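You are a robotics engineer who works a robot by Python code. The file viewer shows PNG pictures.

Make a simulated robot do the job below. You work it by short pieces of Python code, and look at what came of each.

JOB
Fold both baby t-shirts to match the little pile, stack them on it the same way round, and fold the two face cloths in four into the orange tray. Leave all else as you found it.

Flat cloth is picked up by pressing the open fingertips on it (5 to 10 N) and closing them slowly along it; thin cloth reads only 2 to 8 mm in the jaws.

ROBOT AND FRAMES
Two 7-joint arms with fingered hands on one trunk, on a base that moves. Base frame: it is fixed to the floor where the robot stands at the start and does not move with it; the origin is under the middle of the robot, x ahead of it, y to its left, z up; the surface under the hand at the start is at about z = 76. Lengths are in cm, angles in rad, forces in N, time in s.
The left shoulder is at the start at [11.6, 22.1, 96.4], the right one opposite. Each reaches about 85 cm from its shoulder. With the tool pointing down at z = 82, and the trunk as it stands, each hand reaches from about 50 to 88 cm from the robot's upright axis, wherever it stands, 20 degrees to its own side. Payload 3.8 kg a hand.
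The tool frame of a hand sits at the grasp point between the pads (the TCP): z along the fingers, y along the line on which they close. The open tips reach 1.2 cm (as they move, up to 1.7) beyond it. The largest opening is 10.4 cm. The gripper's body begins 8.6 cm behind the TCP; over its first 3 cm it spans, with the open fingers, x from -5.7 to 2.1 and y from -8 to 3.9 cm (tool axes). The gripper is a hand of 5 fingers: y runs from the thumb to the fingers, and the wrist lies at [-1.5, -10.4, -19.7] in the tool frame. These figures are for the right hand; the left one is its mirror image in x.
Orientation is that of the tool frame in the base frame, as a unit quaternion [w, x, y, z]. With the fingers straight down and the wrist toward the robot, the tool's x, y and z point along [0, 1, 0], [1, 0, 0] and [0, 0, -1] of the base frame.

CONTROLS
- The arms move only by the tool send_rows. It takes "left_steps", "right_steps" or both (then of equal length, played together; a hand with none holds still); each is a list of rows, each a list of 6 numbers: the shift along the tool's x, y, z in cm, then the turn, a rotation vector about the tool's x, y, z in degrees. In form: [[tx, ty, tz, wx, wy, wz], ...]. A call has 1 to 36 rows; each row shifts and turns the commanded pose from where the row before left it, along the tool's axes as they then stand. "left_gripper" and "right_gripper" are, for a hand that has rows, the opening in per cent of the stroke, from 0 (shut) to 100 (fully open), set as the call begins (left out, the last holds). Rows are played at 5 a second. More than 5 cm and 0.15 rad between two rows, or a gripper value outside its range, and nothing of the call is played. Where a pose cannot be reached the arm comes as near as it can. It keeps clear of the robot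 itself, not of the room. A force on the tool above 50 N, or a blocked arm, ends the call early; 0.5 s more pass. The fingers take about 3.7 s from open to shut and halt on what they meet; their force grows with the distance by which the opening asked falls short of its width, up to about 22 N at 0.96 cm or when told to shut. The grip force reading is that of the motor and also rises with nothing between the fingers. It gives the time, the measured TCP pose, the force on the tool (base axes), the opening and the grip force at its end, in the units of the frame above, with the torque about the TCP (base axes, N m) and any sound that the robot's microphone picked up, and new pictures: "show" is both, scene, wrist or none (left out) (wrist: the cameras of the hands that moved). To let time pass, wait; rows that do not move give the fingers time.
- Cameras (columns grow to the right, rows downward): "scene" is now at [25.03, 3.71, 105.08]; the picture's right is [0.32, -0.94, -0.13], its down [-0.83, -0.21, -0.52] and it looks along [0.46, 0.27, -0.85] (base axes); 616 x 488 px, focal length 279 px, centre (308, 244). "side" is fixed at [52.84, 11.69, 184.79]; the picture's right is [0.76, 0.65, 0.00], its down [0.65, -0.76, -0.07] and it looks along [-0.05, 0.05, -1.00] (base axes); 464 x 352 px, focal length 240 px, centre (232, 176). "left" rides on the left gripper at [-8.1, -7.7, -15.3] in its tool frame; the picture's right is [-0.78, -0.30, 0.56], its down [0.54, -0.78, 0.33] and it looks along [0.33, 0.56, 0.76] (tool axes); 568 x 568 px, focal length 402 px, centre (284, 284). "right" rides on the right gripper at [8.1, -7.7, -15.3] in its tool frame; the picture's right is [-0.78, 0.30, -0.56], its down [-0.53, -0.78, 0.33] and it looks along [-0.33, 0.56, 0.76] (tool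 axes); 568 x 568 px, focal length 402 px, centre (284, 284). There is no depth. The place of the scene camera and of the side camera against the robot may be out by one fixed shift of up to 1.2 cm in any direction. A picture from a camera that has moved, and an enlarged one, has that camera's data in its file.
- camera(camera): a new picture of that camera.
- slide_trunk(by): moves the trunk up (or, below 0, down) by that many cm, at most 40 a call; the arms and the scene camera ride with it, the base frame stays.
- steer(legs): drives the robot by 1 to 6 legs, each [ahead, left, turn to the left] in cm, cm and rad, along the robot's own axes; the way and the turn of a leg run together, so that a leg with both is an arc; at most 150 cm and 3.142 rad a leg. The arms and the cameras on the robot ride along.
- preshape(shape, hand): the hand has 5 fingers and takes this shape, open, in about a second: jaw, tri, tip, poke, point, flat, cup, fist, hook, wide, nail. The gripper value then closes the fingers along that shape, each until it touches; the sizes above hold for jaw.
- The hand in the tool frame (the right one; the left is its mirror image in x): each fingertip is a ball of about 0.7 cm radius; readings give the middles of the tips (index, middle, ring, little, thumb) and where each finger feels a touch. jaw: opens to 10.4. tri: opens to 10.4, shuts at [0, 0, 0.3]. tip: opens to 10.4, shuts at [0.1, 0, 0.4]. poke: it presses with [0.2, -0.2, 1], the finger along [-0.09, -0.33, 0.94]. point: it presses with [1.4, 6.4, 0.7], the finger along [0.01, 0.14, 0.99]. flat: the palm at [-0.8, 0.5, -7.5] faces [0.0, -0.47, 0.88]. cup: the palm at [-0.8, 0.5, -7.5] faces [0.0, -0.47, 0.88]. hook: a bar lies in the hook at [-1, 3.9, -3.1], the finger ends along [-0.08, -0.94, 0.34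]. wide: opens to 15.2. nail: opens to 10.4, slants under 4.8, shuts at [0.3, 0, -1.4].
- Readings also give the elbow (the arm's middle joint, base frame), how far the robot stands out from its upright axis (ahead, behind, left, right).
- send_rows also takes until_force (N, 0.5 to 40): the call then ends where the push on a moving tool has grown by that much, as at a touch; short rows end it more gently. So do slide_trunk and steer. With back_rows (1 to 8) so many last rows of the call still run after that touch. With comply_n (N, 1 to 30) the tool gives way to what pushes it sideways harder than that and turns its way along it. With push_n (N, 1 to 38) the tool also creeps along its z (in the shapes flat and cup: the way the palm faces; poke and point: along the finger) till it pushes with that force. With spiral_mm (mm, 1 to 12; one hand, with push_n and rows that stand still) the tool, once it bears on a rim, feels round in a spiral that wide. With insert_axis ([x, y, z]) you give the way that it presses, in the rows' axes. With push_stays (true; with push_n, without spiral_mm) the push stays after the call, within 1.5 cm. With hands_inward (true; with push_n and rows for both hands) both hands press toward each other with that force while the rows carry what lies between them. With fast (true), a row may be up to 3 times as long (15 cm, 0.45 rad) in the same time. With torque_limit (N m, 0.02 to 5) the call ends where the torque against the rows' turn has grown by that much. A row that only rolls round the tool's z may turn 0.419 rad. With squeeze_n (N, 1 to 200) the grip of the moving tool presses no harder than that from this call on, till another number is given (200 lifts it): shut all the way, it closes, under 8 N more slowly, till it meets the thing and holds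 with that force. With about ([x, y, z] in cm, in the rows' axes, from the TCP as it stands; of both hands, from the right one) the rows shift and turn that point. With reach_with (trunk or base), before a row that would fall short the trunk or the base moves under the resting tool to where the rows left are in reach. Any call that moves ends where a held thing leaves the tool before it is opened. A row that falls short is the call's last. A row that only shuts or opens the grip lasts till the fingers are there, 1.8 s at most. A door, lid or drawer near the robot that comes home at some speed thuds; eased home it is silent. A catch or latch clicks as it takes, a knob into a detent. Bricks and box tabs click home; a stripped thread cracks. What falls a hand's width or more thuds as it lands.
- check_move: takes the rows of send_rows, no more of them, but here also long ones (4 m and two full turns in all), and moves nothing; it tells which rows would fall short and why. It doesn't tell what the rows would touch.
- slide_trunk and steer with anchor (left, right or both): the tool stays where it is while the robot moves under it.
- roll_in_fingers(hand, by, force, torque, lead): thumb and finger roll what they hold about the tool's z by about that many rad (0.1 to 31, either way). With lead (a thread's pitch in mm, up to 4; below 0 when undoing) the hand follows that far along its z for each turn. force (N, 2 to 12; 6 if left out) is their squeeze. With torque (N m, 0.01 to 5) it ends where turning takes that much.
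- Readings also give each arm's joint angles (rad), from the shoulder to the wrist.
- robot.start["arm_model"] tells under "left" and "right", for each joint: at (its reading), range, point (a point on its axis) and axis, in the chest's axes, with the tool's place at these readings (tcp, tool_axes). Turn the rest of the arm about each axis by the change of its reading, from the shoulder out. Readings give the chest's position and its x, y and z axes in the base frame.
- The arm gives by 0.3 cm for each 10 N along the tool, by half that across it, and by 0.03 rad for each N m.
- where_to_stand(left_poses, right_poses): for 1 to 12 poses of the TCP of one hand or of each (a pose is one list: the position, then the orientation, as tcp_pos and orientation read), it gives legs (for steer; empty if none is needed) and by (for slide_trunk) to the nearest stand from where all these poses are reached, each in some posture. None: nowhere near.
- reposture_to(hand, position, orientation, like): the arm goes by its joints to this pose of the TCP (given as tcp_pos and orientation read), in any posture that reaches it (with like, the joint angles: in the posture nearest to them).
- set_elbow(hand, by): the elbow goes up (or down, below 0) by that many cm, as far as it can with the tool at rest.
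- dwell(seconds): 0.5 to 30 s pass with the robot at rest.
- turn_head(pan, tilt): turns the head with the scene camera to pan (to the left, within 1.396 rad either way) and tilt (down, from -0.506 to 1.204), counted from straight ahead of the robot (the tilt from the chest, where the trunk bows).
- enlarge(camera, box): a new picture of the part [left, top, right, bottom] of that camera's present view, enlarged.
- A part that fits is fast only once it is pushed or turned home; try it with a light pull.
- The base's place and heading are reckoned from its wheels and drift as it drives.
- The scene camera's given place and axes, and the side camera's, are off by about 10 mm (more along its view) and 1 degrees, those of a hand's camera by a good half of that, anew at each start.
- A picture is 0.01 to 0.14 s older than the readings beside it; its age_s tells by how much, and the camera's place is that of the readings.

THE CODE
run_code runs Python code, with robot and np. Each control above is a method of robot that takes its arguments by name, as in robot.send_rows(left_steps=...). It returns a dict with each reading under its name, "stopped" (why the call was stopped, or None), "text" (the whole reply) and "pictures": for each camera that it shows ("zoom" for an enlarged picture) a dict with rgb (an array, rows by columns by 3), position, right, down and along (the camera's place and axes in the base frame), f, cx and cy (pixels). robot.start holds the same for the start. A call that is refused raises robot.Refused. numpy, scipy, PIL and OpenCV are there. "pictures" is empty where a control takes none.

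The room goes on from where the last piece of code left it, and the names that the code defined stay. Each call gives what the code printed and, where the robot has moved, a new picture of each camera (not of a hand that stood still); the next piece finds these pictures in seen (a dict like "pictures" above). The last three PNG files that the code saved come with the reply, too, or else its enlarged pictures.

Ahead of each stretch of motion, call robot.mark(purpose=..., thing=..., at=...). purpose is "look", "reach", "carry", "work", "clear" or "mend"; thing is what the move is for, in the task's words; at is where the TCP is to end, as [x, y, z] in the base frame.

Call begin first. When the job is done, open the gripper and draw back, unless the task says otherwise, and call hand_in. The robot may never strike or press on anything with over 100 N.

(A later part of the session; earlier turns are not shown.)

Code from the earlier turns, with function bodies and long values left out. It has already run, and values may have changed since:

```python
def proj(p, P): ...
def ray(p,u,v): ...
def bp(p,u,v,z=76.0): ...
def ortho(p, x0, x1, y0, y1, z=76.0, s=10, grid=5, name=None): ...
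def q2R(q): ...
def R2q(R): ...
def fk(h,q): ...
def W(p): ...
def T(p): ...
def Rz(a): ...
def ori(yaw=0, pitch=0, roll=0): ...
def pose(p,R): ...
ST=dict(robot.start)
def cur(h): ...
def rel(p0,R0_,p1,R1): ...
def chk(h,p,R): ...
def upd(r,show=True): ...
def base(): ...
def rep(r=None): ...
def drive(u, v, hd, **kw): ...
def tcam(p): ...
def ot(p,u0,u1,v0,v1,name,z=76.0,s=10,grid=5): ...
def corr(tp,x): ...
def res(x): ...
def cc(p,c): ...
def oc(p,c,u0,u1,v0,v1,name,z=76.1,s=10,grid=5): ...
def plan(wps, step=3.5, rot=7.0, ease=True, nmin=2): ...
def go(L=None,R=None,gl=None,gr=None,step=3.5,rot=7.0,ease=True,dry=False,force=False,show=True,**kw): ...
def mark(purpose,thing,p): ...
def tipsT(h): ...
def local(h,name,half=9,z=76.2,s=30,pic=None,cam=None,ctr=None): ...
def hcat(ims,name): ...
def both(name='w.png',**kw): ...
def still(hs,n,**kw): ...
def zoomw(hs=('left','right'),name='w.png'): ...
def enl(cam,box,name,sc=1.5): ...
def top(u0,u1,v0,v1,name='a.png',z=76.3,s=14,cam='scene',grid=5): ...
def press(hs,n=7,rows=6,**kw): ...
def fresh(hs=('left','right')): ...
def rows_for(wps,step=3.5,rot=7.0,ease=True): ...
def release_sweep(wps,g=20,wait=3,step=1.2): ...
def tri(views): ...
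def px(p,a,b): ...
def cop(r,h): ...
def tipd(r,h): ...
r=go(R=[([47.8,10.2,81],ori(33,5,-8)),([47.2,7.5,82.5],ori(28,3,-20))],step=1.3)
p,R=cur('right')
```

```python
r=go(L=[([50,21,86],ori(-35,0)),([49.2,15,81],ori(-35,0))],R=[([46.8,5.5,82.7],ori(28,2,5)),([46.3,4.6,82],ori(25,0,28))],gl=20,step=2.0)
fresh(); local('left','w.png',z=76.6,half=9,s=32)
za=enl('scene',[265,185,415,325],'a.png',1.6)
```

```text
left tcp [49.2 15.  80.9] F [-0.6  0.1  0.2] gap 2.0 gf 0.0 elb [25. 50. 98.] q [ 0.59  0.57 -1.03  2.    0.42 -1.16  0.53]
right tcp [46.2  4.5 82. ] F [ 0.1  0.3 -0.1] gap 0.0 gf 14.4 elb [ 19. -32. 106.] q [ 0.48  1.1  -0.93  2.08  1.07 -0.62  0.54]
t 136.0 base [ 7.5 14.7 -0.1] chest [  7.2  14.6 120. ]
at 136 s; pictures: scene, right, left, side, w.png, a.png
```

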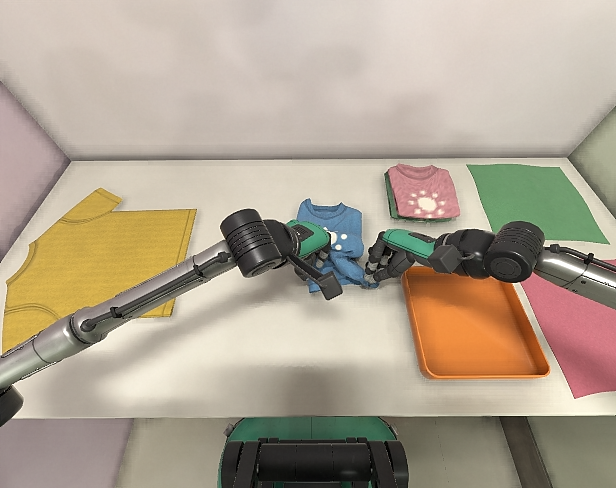

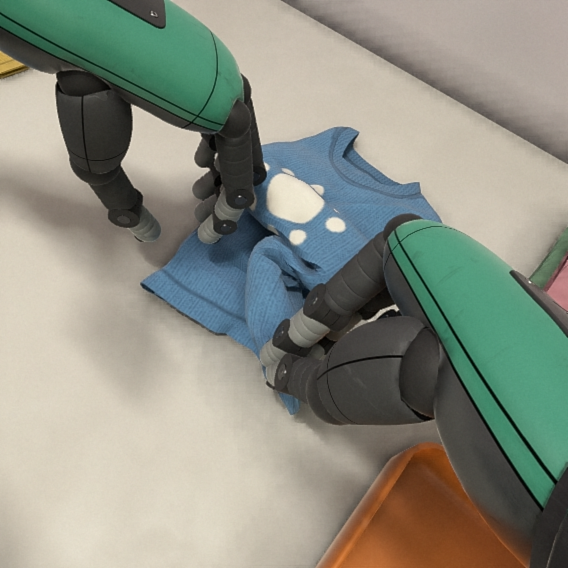

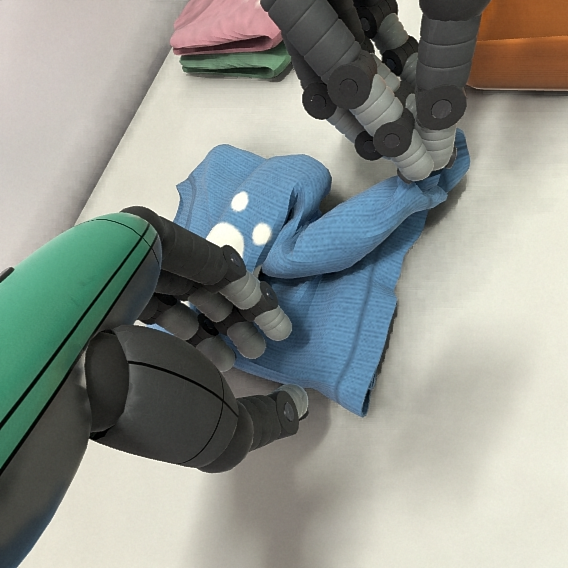

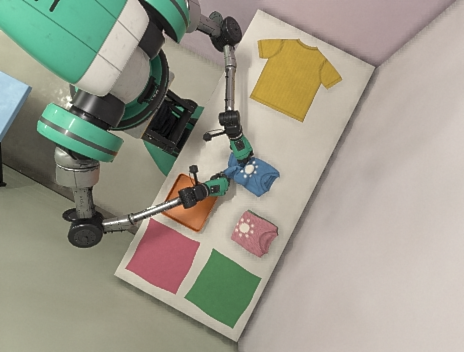

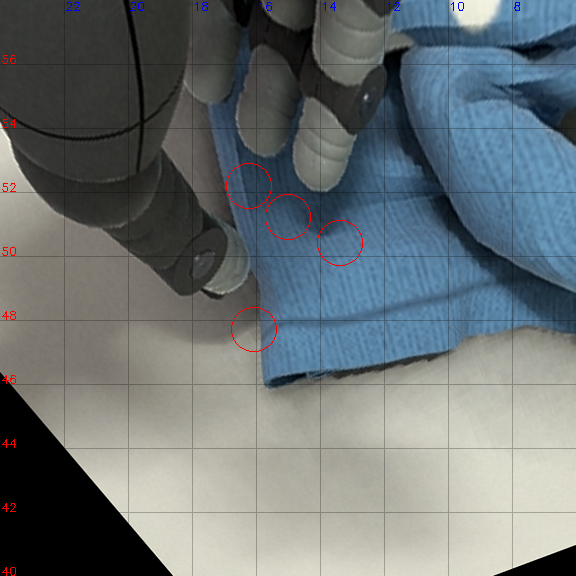

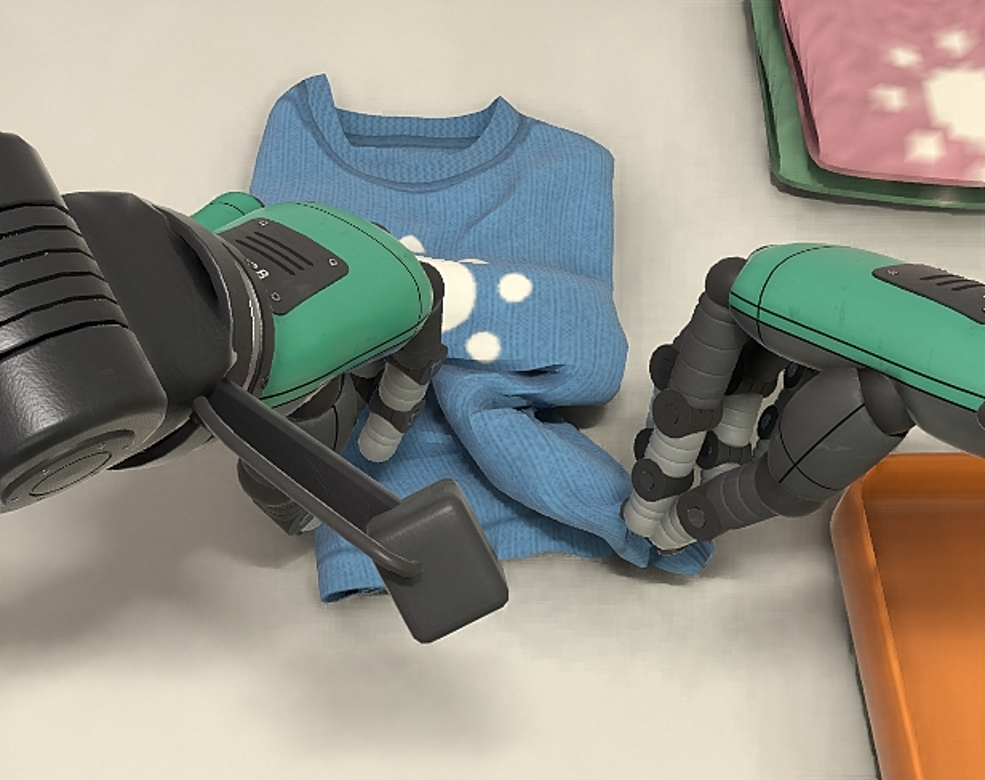

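```python
r=go(L=[([48.3,14.1,77.9],None)],step=1.6,show=False)
r=press(['left'],7,6); print(cur('left')[0],cop(r,'left'))
r=still(['left'],7,push_n=7,left_gripper=0,squeeze_n=14); print(tipd(r,'left'))
r=go(L=[([47.8,15.5,83],None),([47,17.2,92],ori(-35,5,-8)),([46,18,99],ori(-35,10,-10))],R=[([46.5,4.6,84.5],None),([47,5.4,92],ori(27,5,30)),([46,6.0,99],ori(28,10,32))],step=2.0)
za=enl('scene',[250,150,430,330],'a.png',1.6)
```

```text
[48.33984341 14.05344227 77.58      ] (np.float64(0.6), np.float64(2.7), np.float64(6.4))
[1.01 1.03]
left tcp [45.9 18.  98.6] F [-0.3 -0.3  0.5] gap 0.0 gf 3.1 elb [ 24.  56. 102.] q [ 0.62  0.8  -0.68  2.42  0.81 -1.26  0.6 ]
right tcp [46.   5.9 99. ] F [-0.1  0.3 -0.6] gap 0.0 gf 13.9 elb [ 18. -35. 113.] q [ 0.63  1.31 -0.74  2.34  1.42 -0.64  0.52]
t 145.1 base [ 7.5 14.7 -0.1] chest [  7.2  14.6 120.1]
at 145 s; pictures: scene, right, left, side, a.png
```

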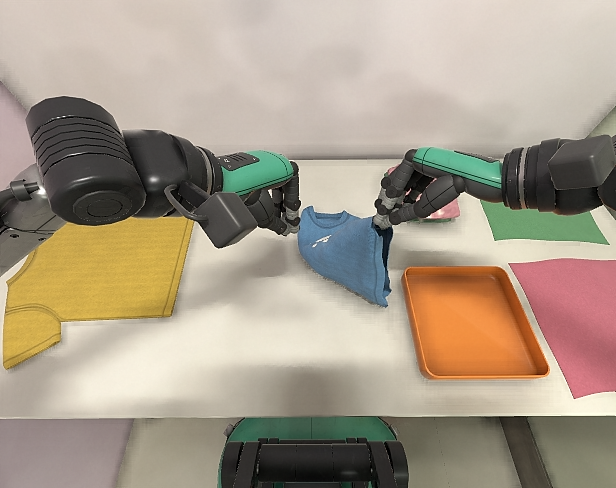

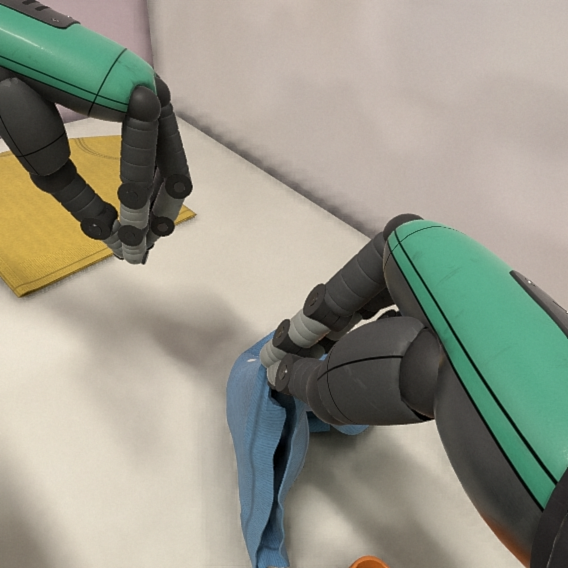

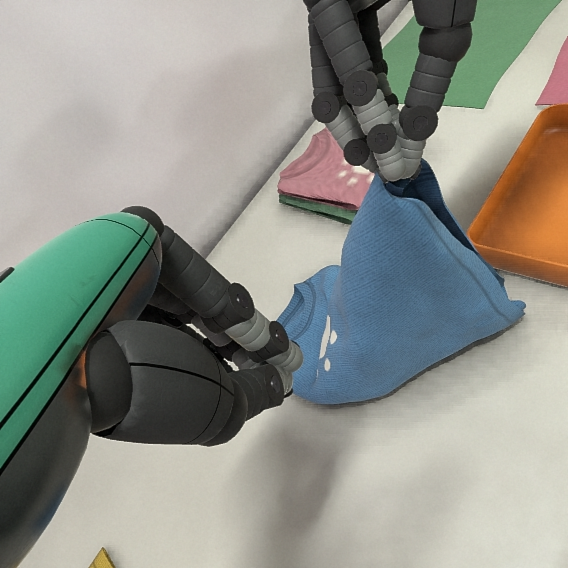

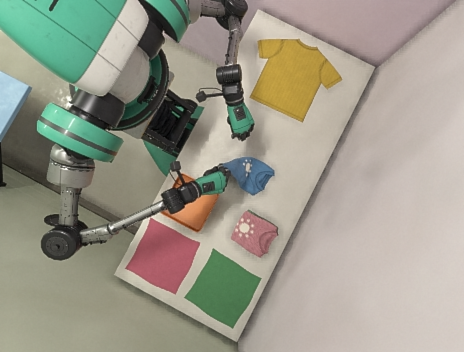

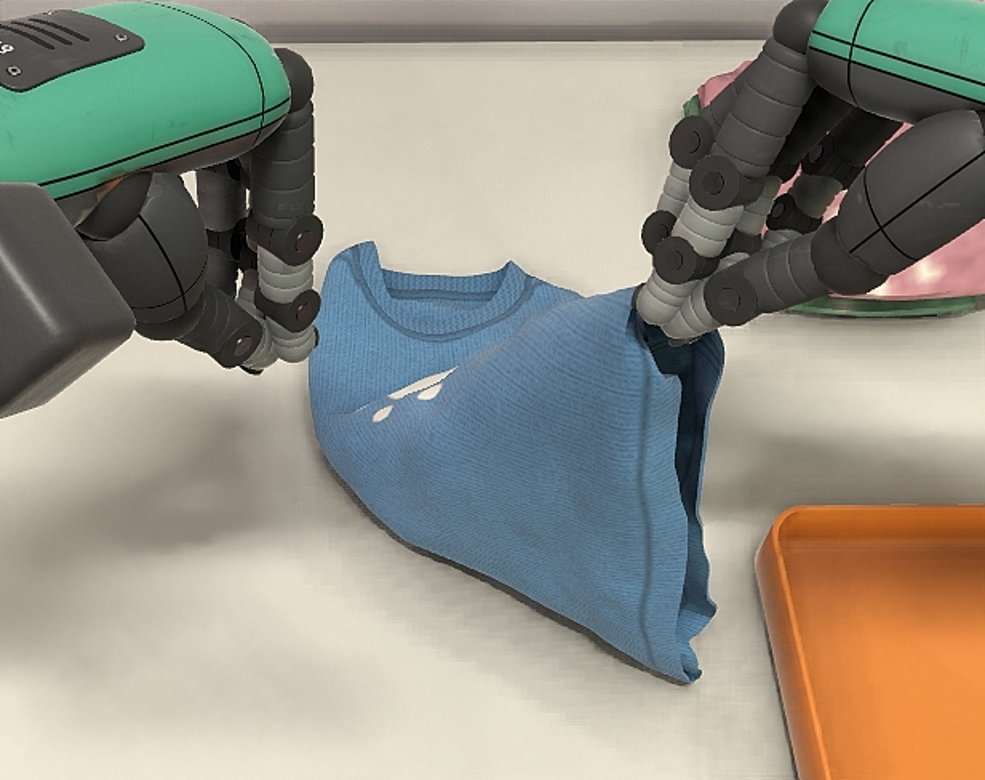

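```python
def pics():
    return {c:cc(robot.camera(camera=c)['pictures'][c],c) for c in ('scene','side','left','right')}
PP=pics()
print('low corner',tri([(PP['scene'],(387,307)),(PP['left'],(524,310))]).round(1))
print('neck L',tri([(PP['scene'],(312,206)),(PP['left'],(278,318))]).round(1),'neck R',tri([(PP['scene'],(345,210)),(PP['left'],(297,284))]).round(1))
za=enl('left',[260,130,540,420],'a.png',1.5)
zb=enl('right',[190,320,400,568],'b.png',1.5)
top(35,78,-8,30,'c.png',s=20,cam='side')
```

```text
low corner [43.3  0.  75. ]
neck L [53.3 14.9 92.4] neck R [67.7  6.6 75.6]
at 149 s; pictures: a.png, b.png, c.png
```

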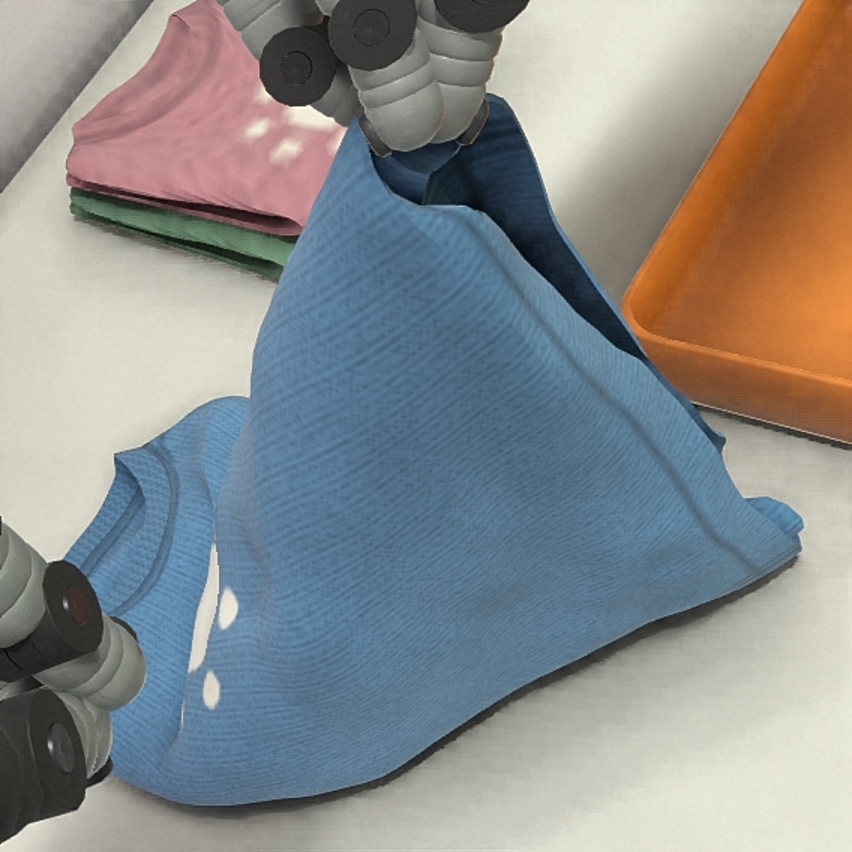

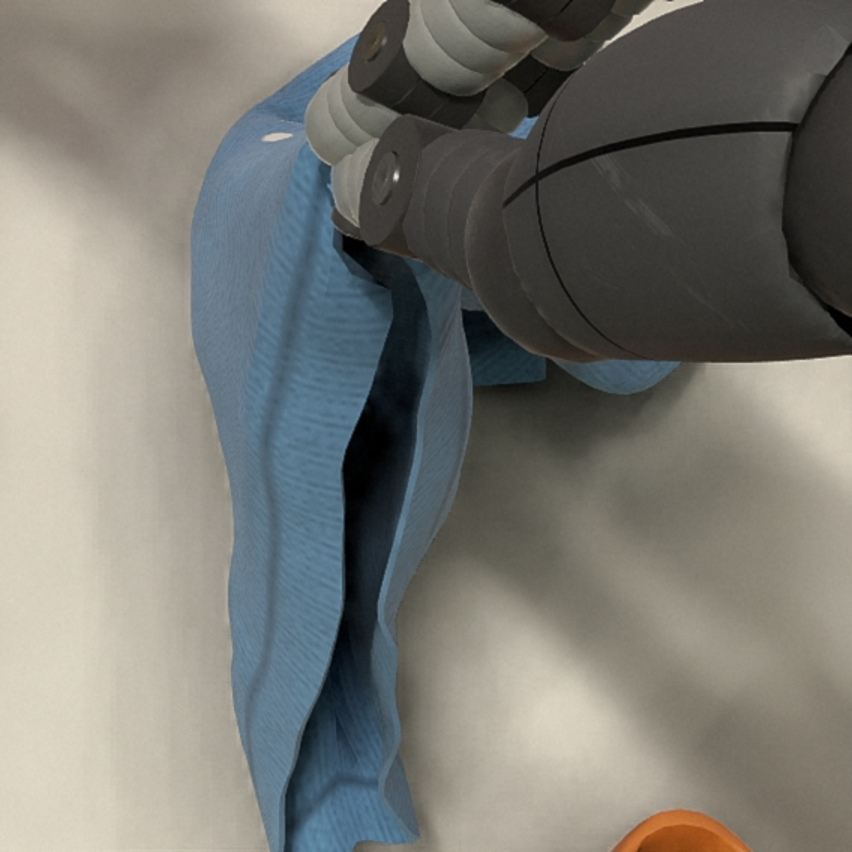

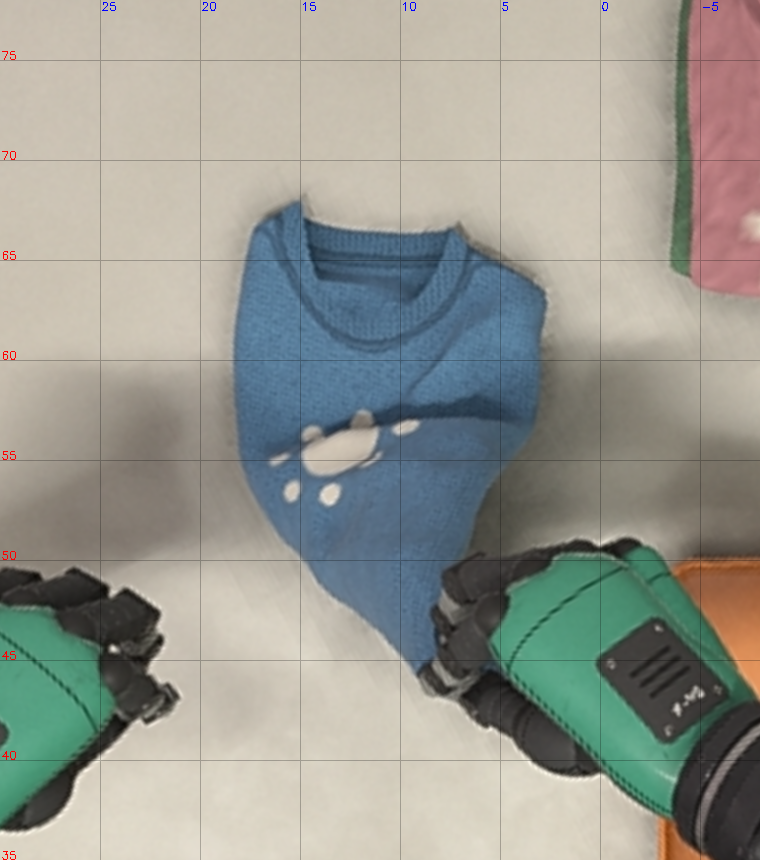

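```python
mark('mend','blue baby t-shirt (lay the hem down)',[38,6,80.5])
r=go(L=[([52,30,97],ori(-35,5,-8)),([58,33,93],ori(-38,2,-8)),([62,28,90],ori(-40,0,-8))],R=[([42,19,97],ori(28,8,22)),([39,13,88],ori(26,6,16)),([38,6,80.5],ori(24,4,10))],step=2.4,show=False)
r=upd(robot.preshape(shape='tip',hand='left'),False); print(ST['left_fingertips'])
r=release_sweep({'right':[([38,6,84],None),([48,3,90],ori(35,0,8))]},g=35,step=3)
r=upd(robot.preshape(shape='tip',hand='right'),False); print(ST['right_fingertips'])
top(30,78,-8,32,'a.png',s=18); top(30,78,-8,32,'b.png',s=18,cam='side')
```

```text
[[-0.28, 5.77, 0.3], [0.86, -0.53, -4.56], [2.55, -0.87, -5.17], [3.52, -0.94, -5.76], [0.19, -5.93, 0.15]]
right hand would fall short: row 6 (row 6: joint 4 at its end (1 is at the shoulder); short by 1.1 cm and 0.017 rad; another posture of the arm reaches the last pose; with reach_with the robot looks for a place from which the rows are in reach)
right fingertips at the last pose, as now bent (base frame): [[45.8, 13.8, 89.7], [47.3, 13.2, 89.4], [48.1, 11.5, 89.6], [49.4, 10.6, 90.7], [46.0, 12.9, 89.7]]
[[0.07, 5.45, 0.31], [-0.93, -0.64, -4.33], [-2.48, -0.91, -5.38], [-3.6, -1.08, -5.83], [-0.07, -5.22, 0.31]]
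at 156 s; pictures: scene, right, left, side, a.png, b.png
```

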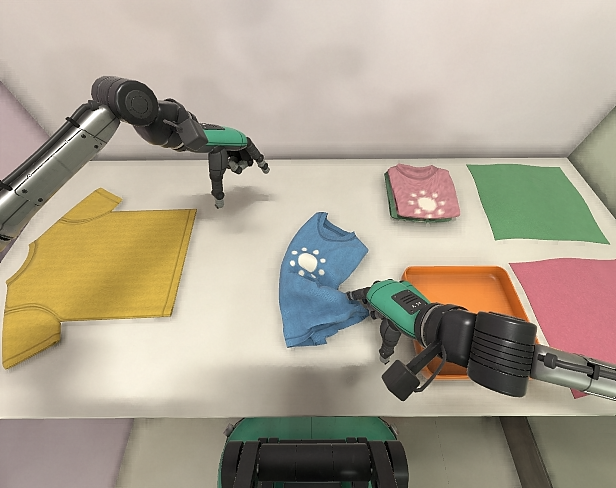

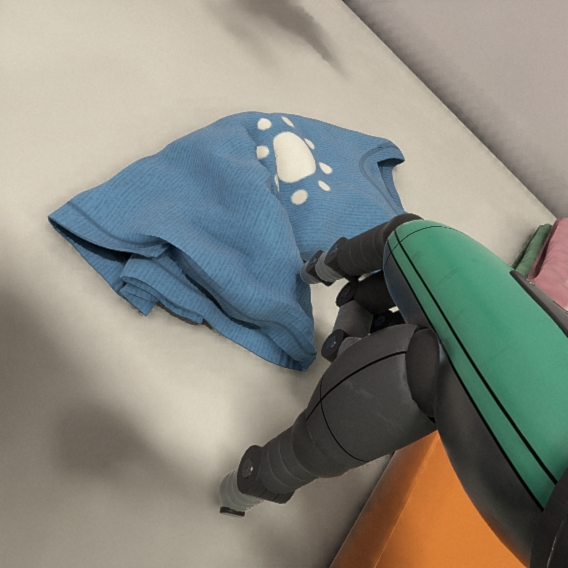

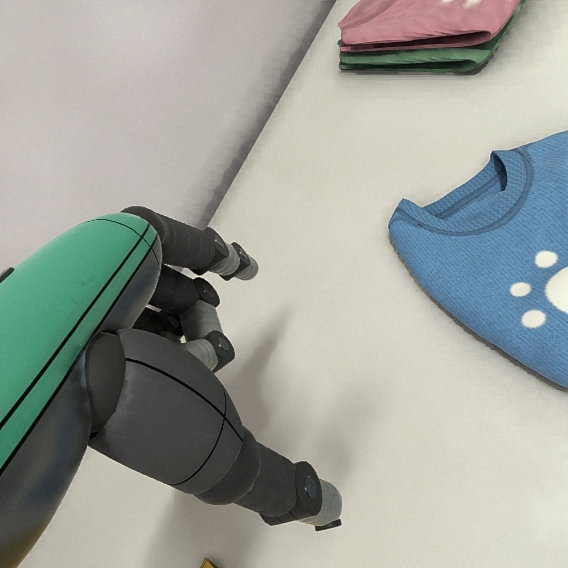

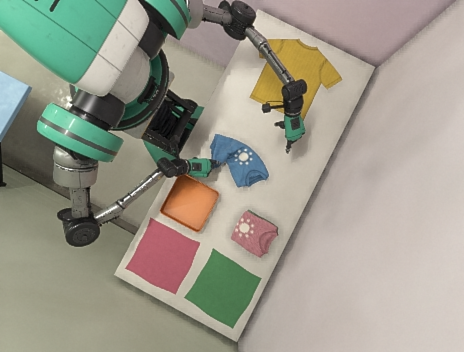

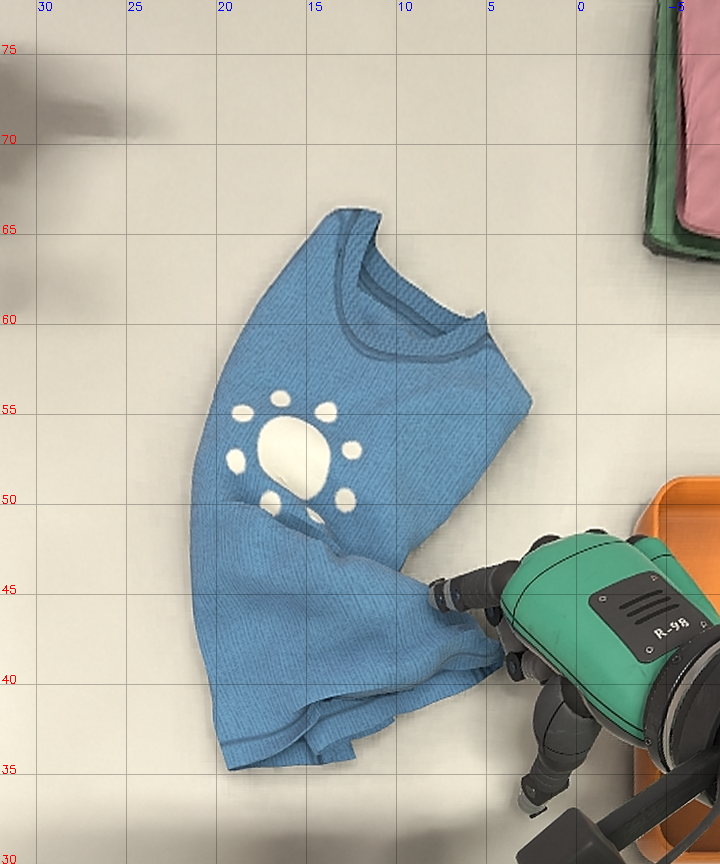

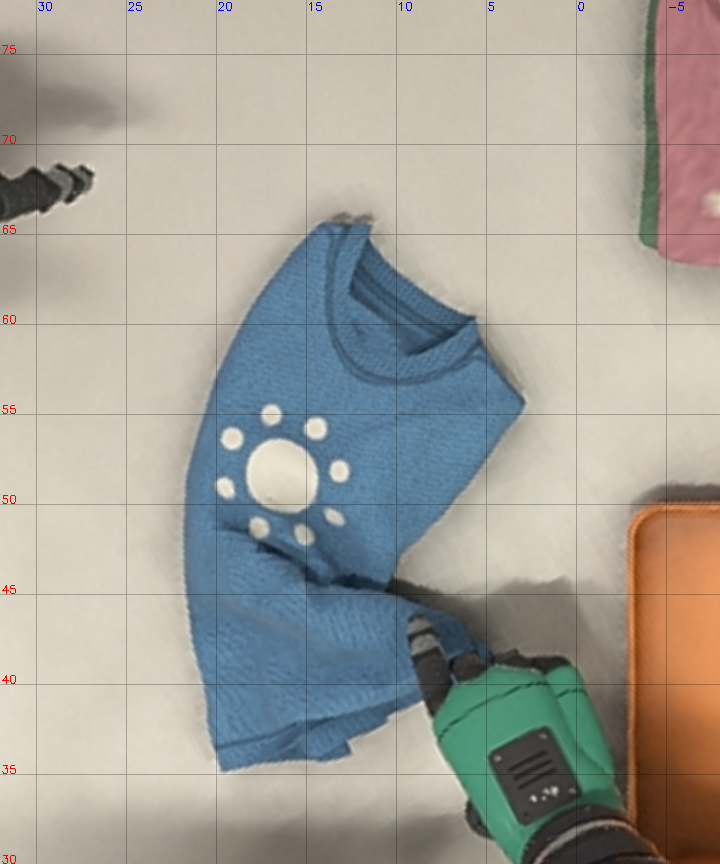

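```python
mark('mend','blue baby t-shirt (take it by the shoulders)',[62.3,14.8,78])
r=go(L=[([62.5,22,88],ori(-52,0,-6)),([62.5,18,85],ori(-60,0,-5)),([62.3,14.8,81.5],ori(-62,0,-5))],R=[([43,5,85],ori(18,2,8)),([51,5,86],ori(8,0,6)),([56,5.6,81.5],ori(2,0,5))],gl=24,gr=24,step=1.7)
if r:
    fresh(); both(z=77); print(ST['left_fingertips'],ST['right_fingertips'])
```

```text
left tcp [62.3 14.8 81.5] F [-0.4  0.1  0.2] gap 2.66 gf 0.1 elb [ 33.  44. 101.] q [ 0.89  0.32 -0.89  1.26  1.13 -1.09 -0.48]
right tcp [55.9  5.5 81.6] F [-0.1  0.1 -0.4] gap 2.39 gf 0.0 elb [ 26. -25. 102.] q [ 0.73  0.72 -1.08  1.94  0.36 -1.21  1.11]
t 159.9 base [ 7.5 14.7 -0.1] chest [  7.2  14.6 120. ]
[[-0.04, 1.9, 0.39], [0.74, -0.39, -4.72], [2.43, -0.68, -5.48], [3.62, -0.81, -6.22], [0.09, -2.11, 0.2]] [[0.01, 1.88, 0.42], [-0.93, -0.43, -4.76], [-2.48, -0.69, -5.42], [-3.67, -0.87, -6.22], [0.06, -2.03, 0.28]]
at 160 s; pictures: scene, right, left, side, w.png
```

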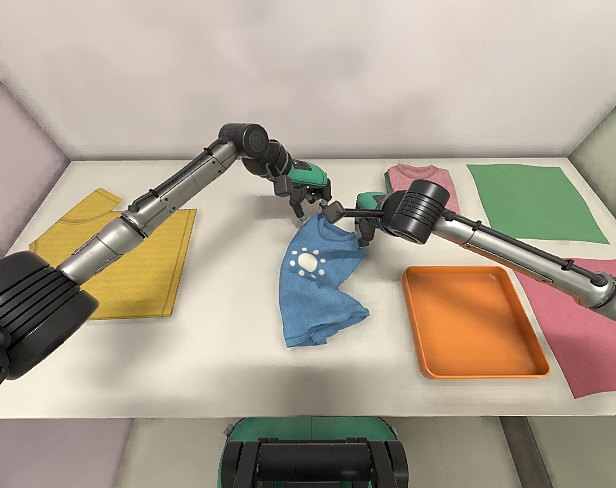

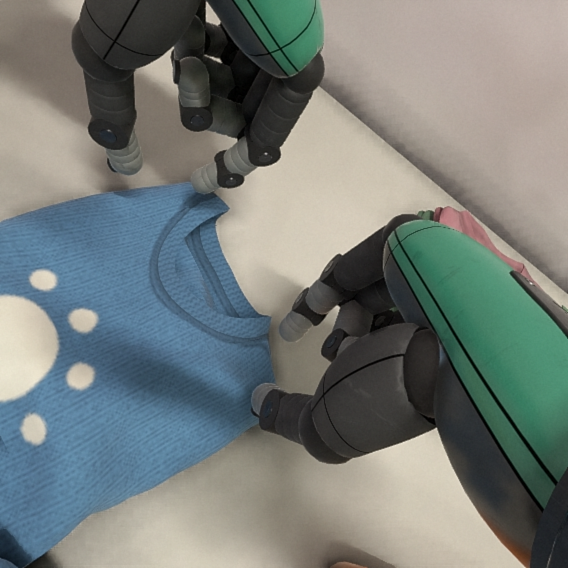

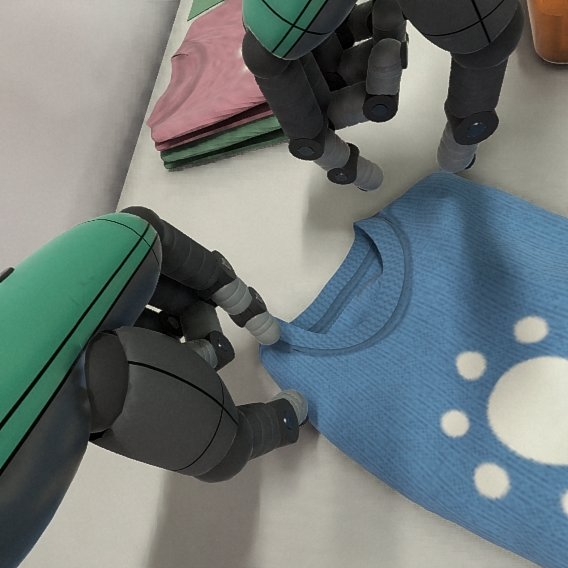

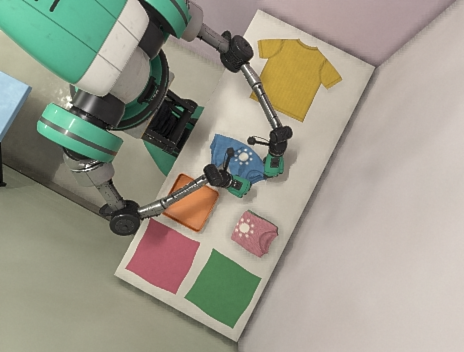

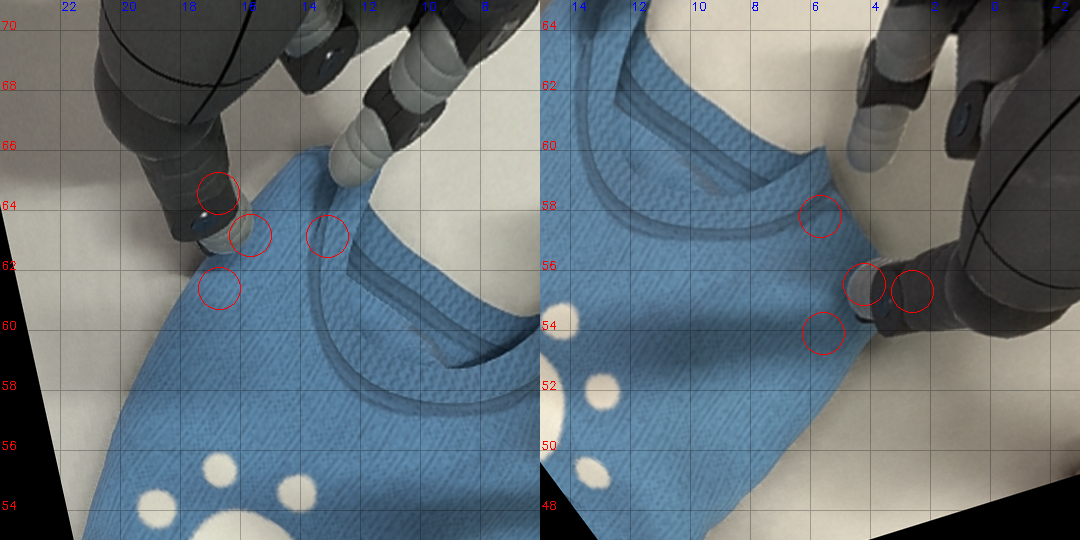

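```python
def pinch(tg,n=7,sq=14,prow=6,crow=7):
    kw={('L' if h=='left' else 'R'):[(p,None)] for h,p in tg.items()}
    r=go(**kw,step=1.6,show=False)
    if r is None: return None
    hs=list(tg)
    r=press(hs,n,prow)
    for _ in range(2):
        if min(r[h+'_ft_force'][2] for h in hs)<n*0.6: r=press(hs,n,3)
    for h in hs: print(h,'pressed at',cur(h)[0].round(1),'cop',[float(x) for x in cop(r,h)])
    r=still(hs,crow,push_n=n,squeeze_n=sq,**{h+'_gripper':0 for h in hs})
    for h in hs: print(h,'shut d',tipd(r,h),'gap',r[h+'_finger_gap'],'gf',r[h+'_grasp_force'],'z',r[h+'_tcp_pos'][2])
    return r
r=pinch({'left':[62.6,14.9,78.3],'right':[55.9,5.3,78.3]})
if r:
    r=go(L=[([62.8,15.3,83],None)],R=[([56.3,5.6,83],None)],step=1.6)
    zoomw()
```

```text
left pressed at [62.5 14.8 77.4] cop [1.3, -1.5, 5.4]
right pressed at [55.9  5.5 77.5] cop [0.6, -2.4, 5.8]
left shut d [1.54 6.05] gap 0.68 gf 14.3 z 77.45
right shut d [1.32 6.36] gap 0.0 gf 13.8 z 77.65
left tcp [62.8 15.4 82.6] F [-0.6 -0.3  0.1] gap 0.68 gf 14.4 elb [ 33.  44. 101.] q [ 0.9   0.32 -0.87  1.26  1.14 -1.11 -0.49]
right tcp [56.3  5.5 82.6] F [ 0.   0.1 -0.4] gap 0.0 gf 13.6 elb [ 27. -25. 102.] q [ 0.73  0.72 -1.05  1.94  0.38 -1.23  1.09]
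t 167.4 base [ 7.5 14.7 -0.1] chest [  7.2  14.6 120. ]
at 167 s; pictures: scene, right, left, side, w.png
```

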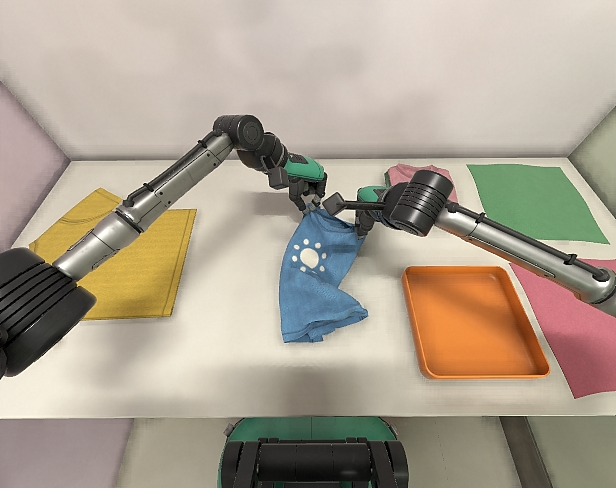

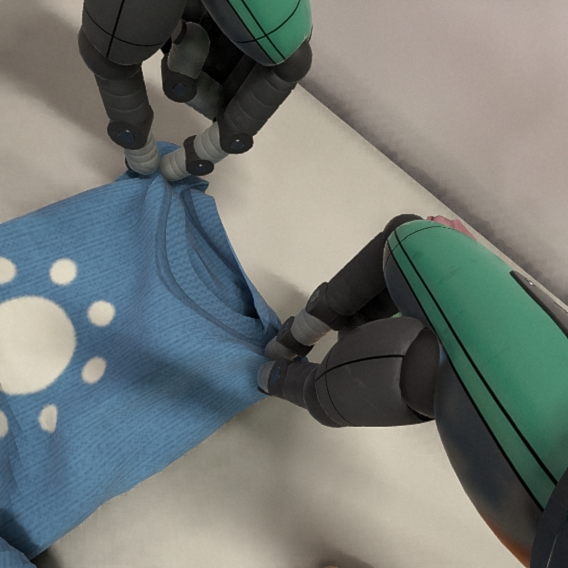

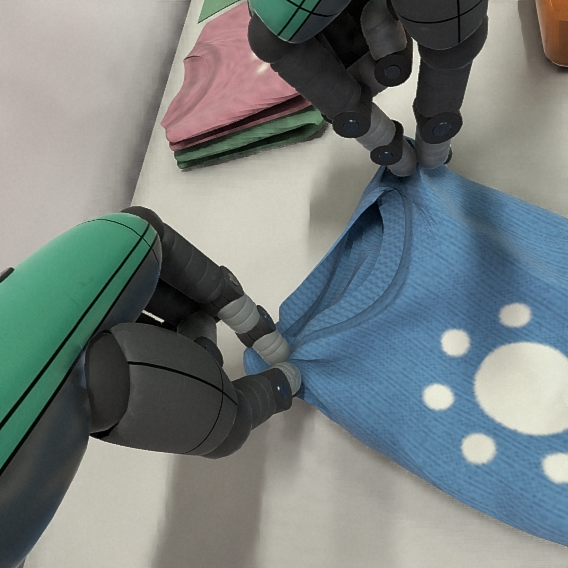

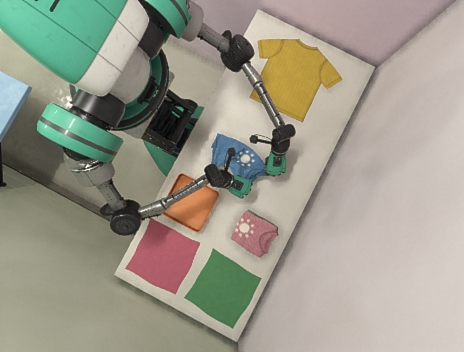

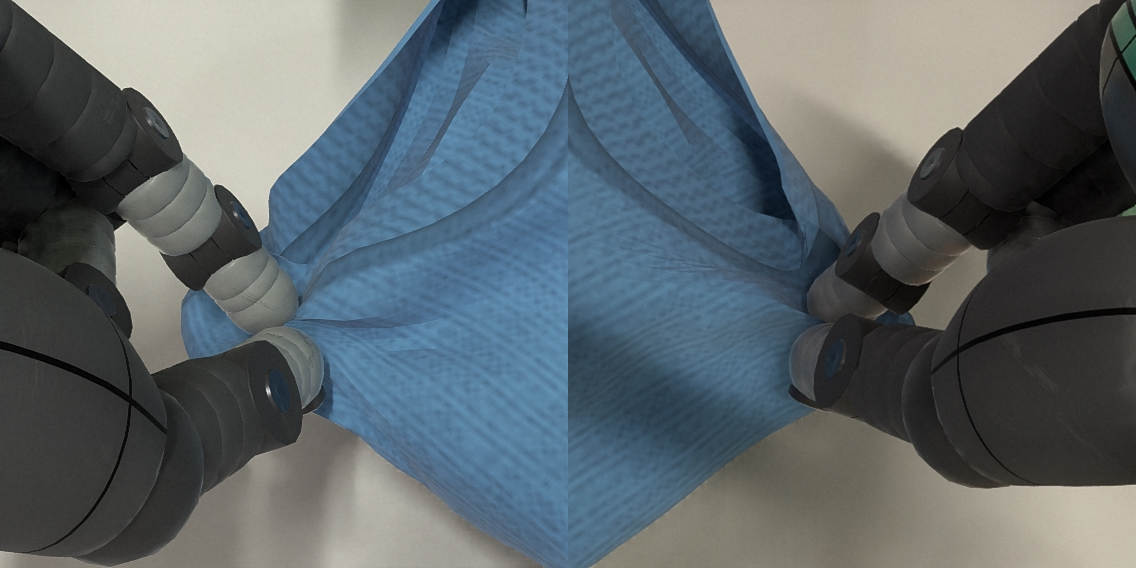

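```python
mark('mend','blue baby t-shirt (hang it out straight)',[71,24.6,112])
r=go(L=[([63,18,96],ori(-50,3,-5)),([66,22.5,107],ori(-36,8,-5)),([71,24.7,112.5],ori(-30,10,-5))],R=[([58.5,7.6,96],ori(14,3,5)),([65,11.2,107],ori(28,8,5)),([71,13.3,112.5],ori(34,10,5))],step=2.6)
za=enl('scene',[220,0,400,230],'a.png',1.5)
```

```text
left tcp [ 71.2  24.8 112.4] F [-0.5 -0.2  0.1] gap 0.68 gf 14.2 elb [ 37.  48. 112.] q [ 1.28  0.46 -0.64  1.42  1.03 -1.38  0.1 ]
right tcp [ 71.1  13.3 112.5] F [-0.4  0.2 -0.6] gap 0.0 gf 14.0 elb [ 39. -15. 115.] q [ 1.41  0.35 -0.85  1.33  1.07 -1.28  0.2 ]
t 171.1 base [ 7.5 14.7 -0.1] chest [  7.3  14.6 120. ]
at 171 s; pictures: scene, right, left, side, a.png
```

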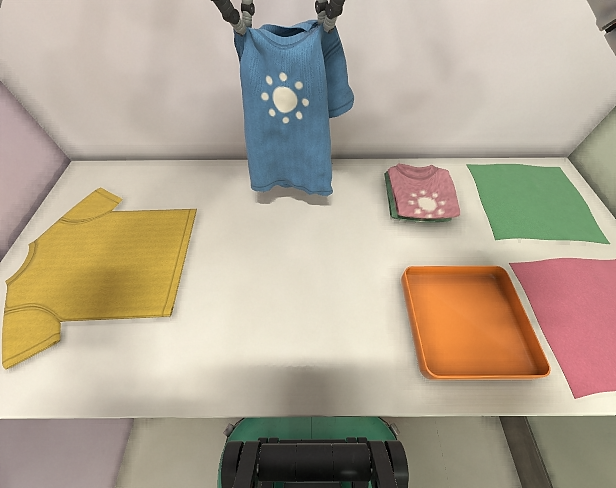

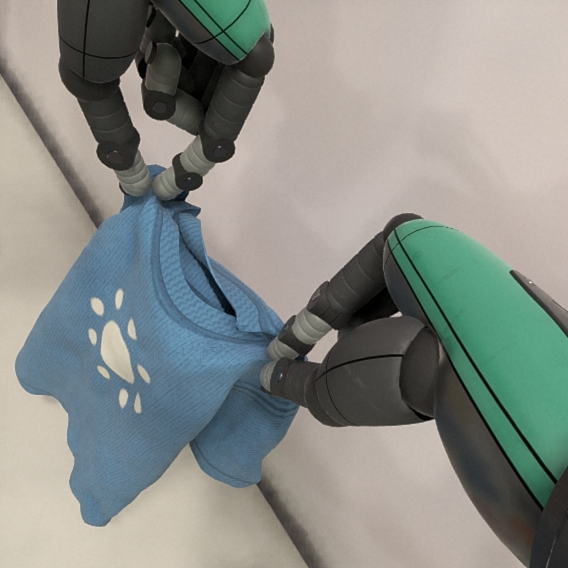

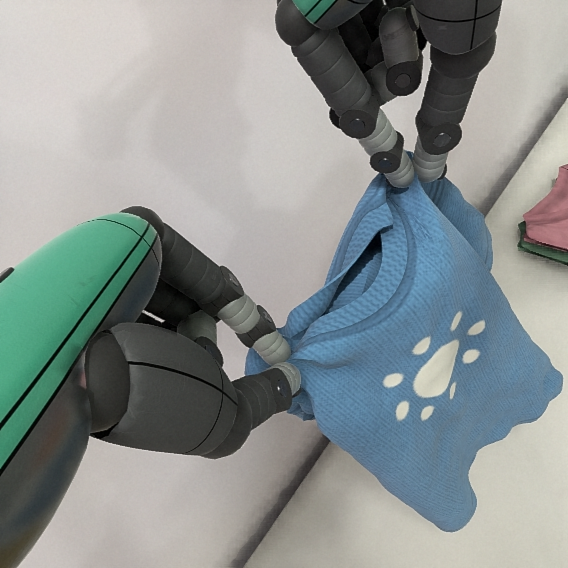

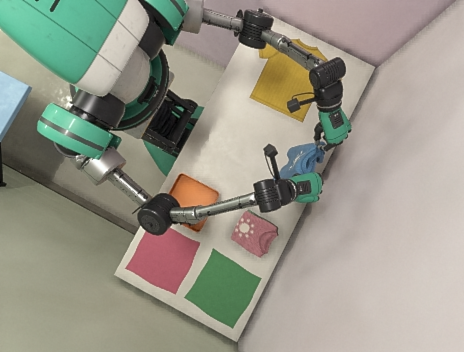

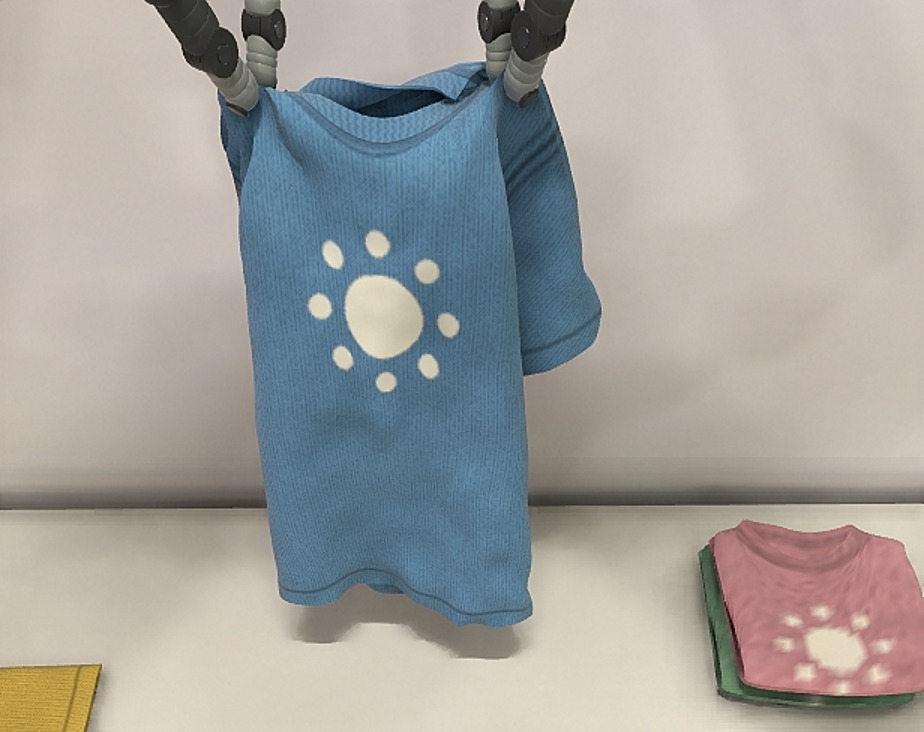

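```python
mark('mend','blue baby t-shirt (lay it face down)',[41,25.6,81])
def pair(c,sep,yl,yr,pitch,lean=5,hd=0):
    c=np.array(c,float); d=Rz(hd)@np.array([0,sep/2,0])
    return (c+d,Rz_t(hd)@ori(yl,pitch,-lean)),(c-d,Rz_t(hd)@ori(yr,pitch,lean))
def Rz_t(a): return Rz(a)
def go2(lst,**kw): return go(L=[a for a,b in lst],R=[b for a,b in lst],**kw)
r=go2([pair([75,19.5,111.5],11.5,-30,34,12),pair([72.5,19.7,107.5],11.5,-30,34,14),pair([60,20,97],11.5,-30,34,18),pair([48,20,87],11.5,-30,34,22),pair([41,20,81],11.5,-30,34,25)],step=2.2)
top(30,82,0,42,'a.png',s=17); top(30,82,0,42,'b.png',s=17,cam='side')
```

```text
left tcp [41.  25.7 81. ] F [-0.4 -0.2  0.7] gap 0.68 gf 13.7 elb [  3.  58. 102.] q [-0.47  0.88 -0.34  2.33  0.05 -0.37  0.55]
right tcp [41.1 14.2 80.9] F [-0.6  0.4 -0.4] gap 0.0 gf 14.1 elb [ 12. -27.  98.] q [ 0.07  0.81 -0.95  2.26 -0.28 -0.62  0.9 ]
t 176.9 base [ 7.5 14.7 -0.1] chest [  7.2  14.6 120. ]
at 178 s; pictures: scene, right, left, side, a.png, b.png
```

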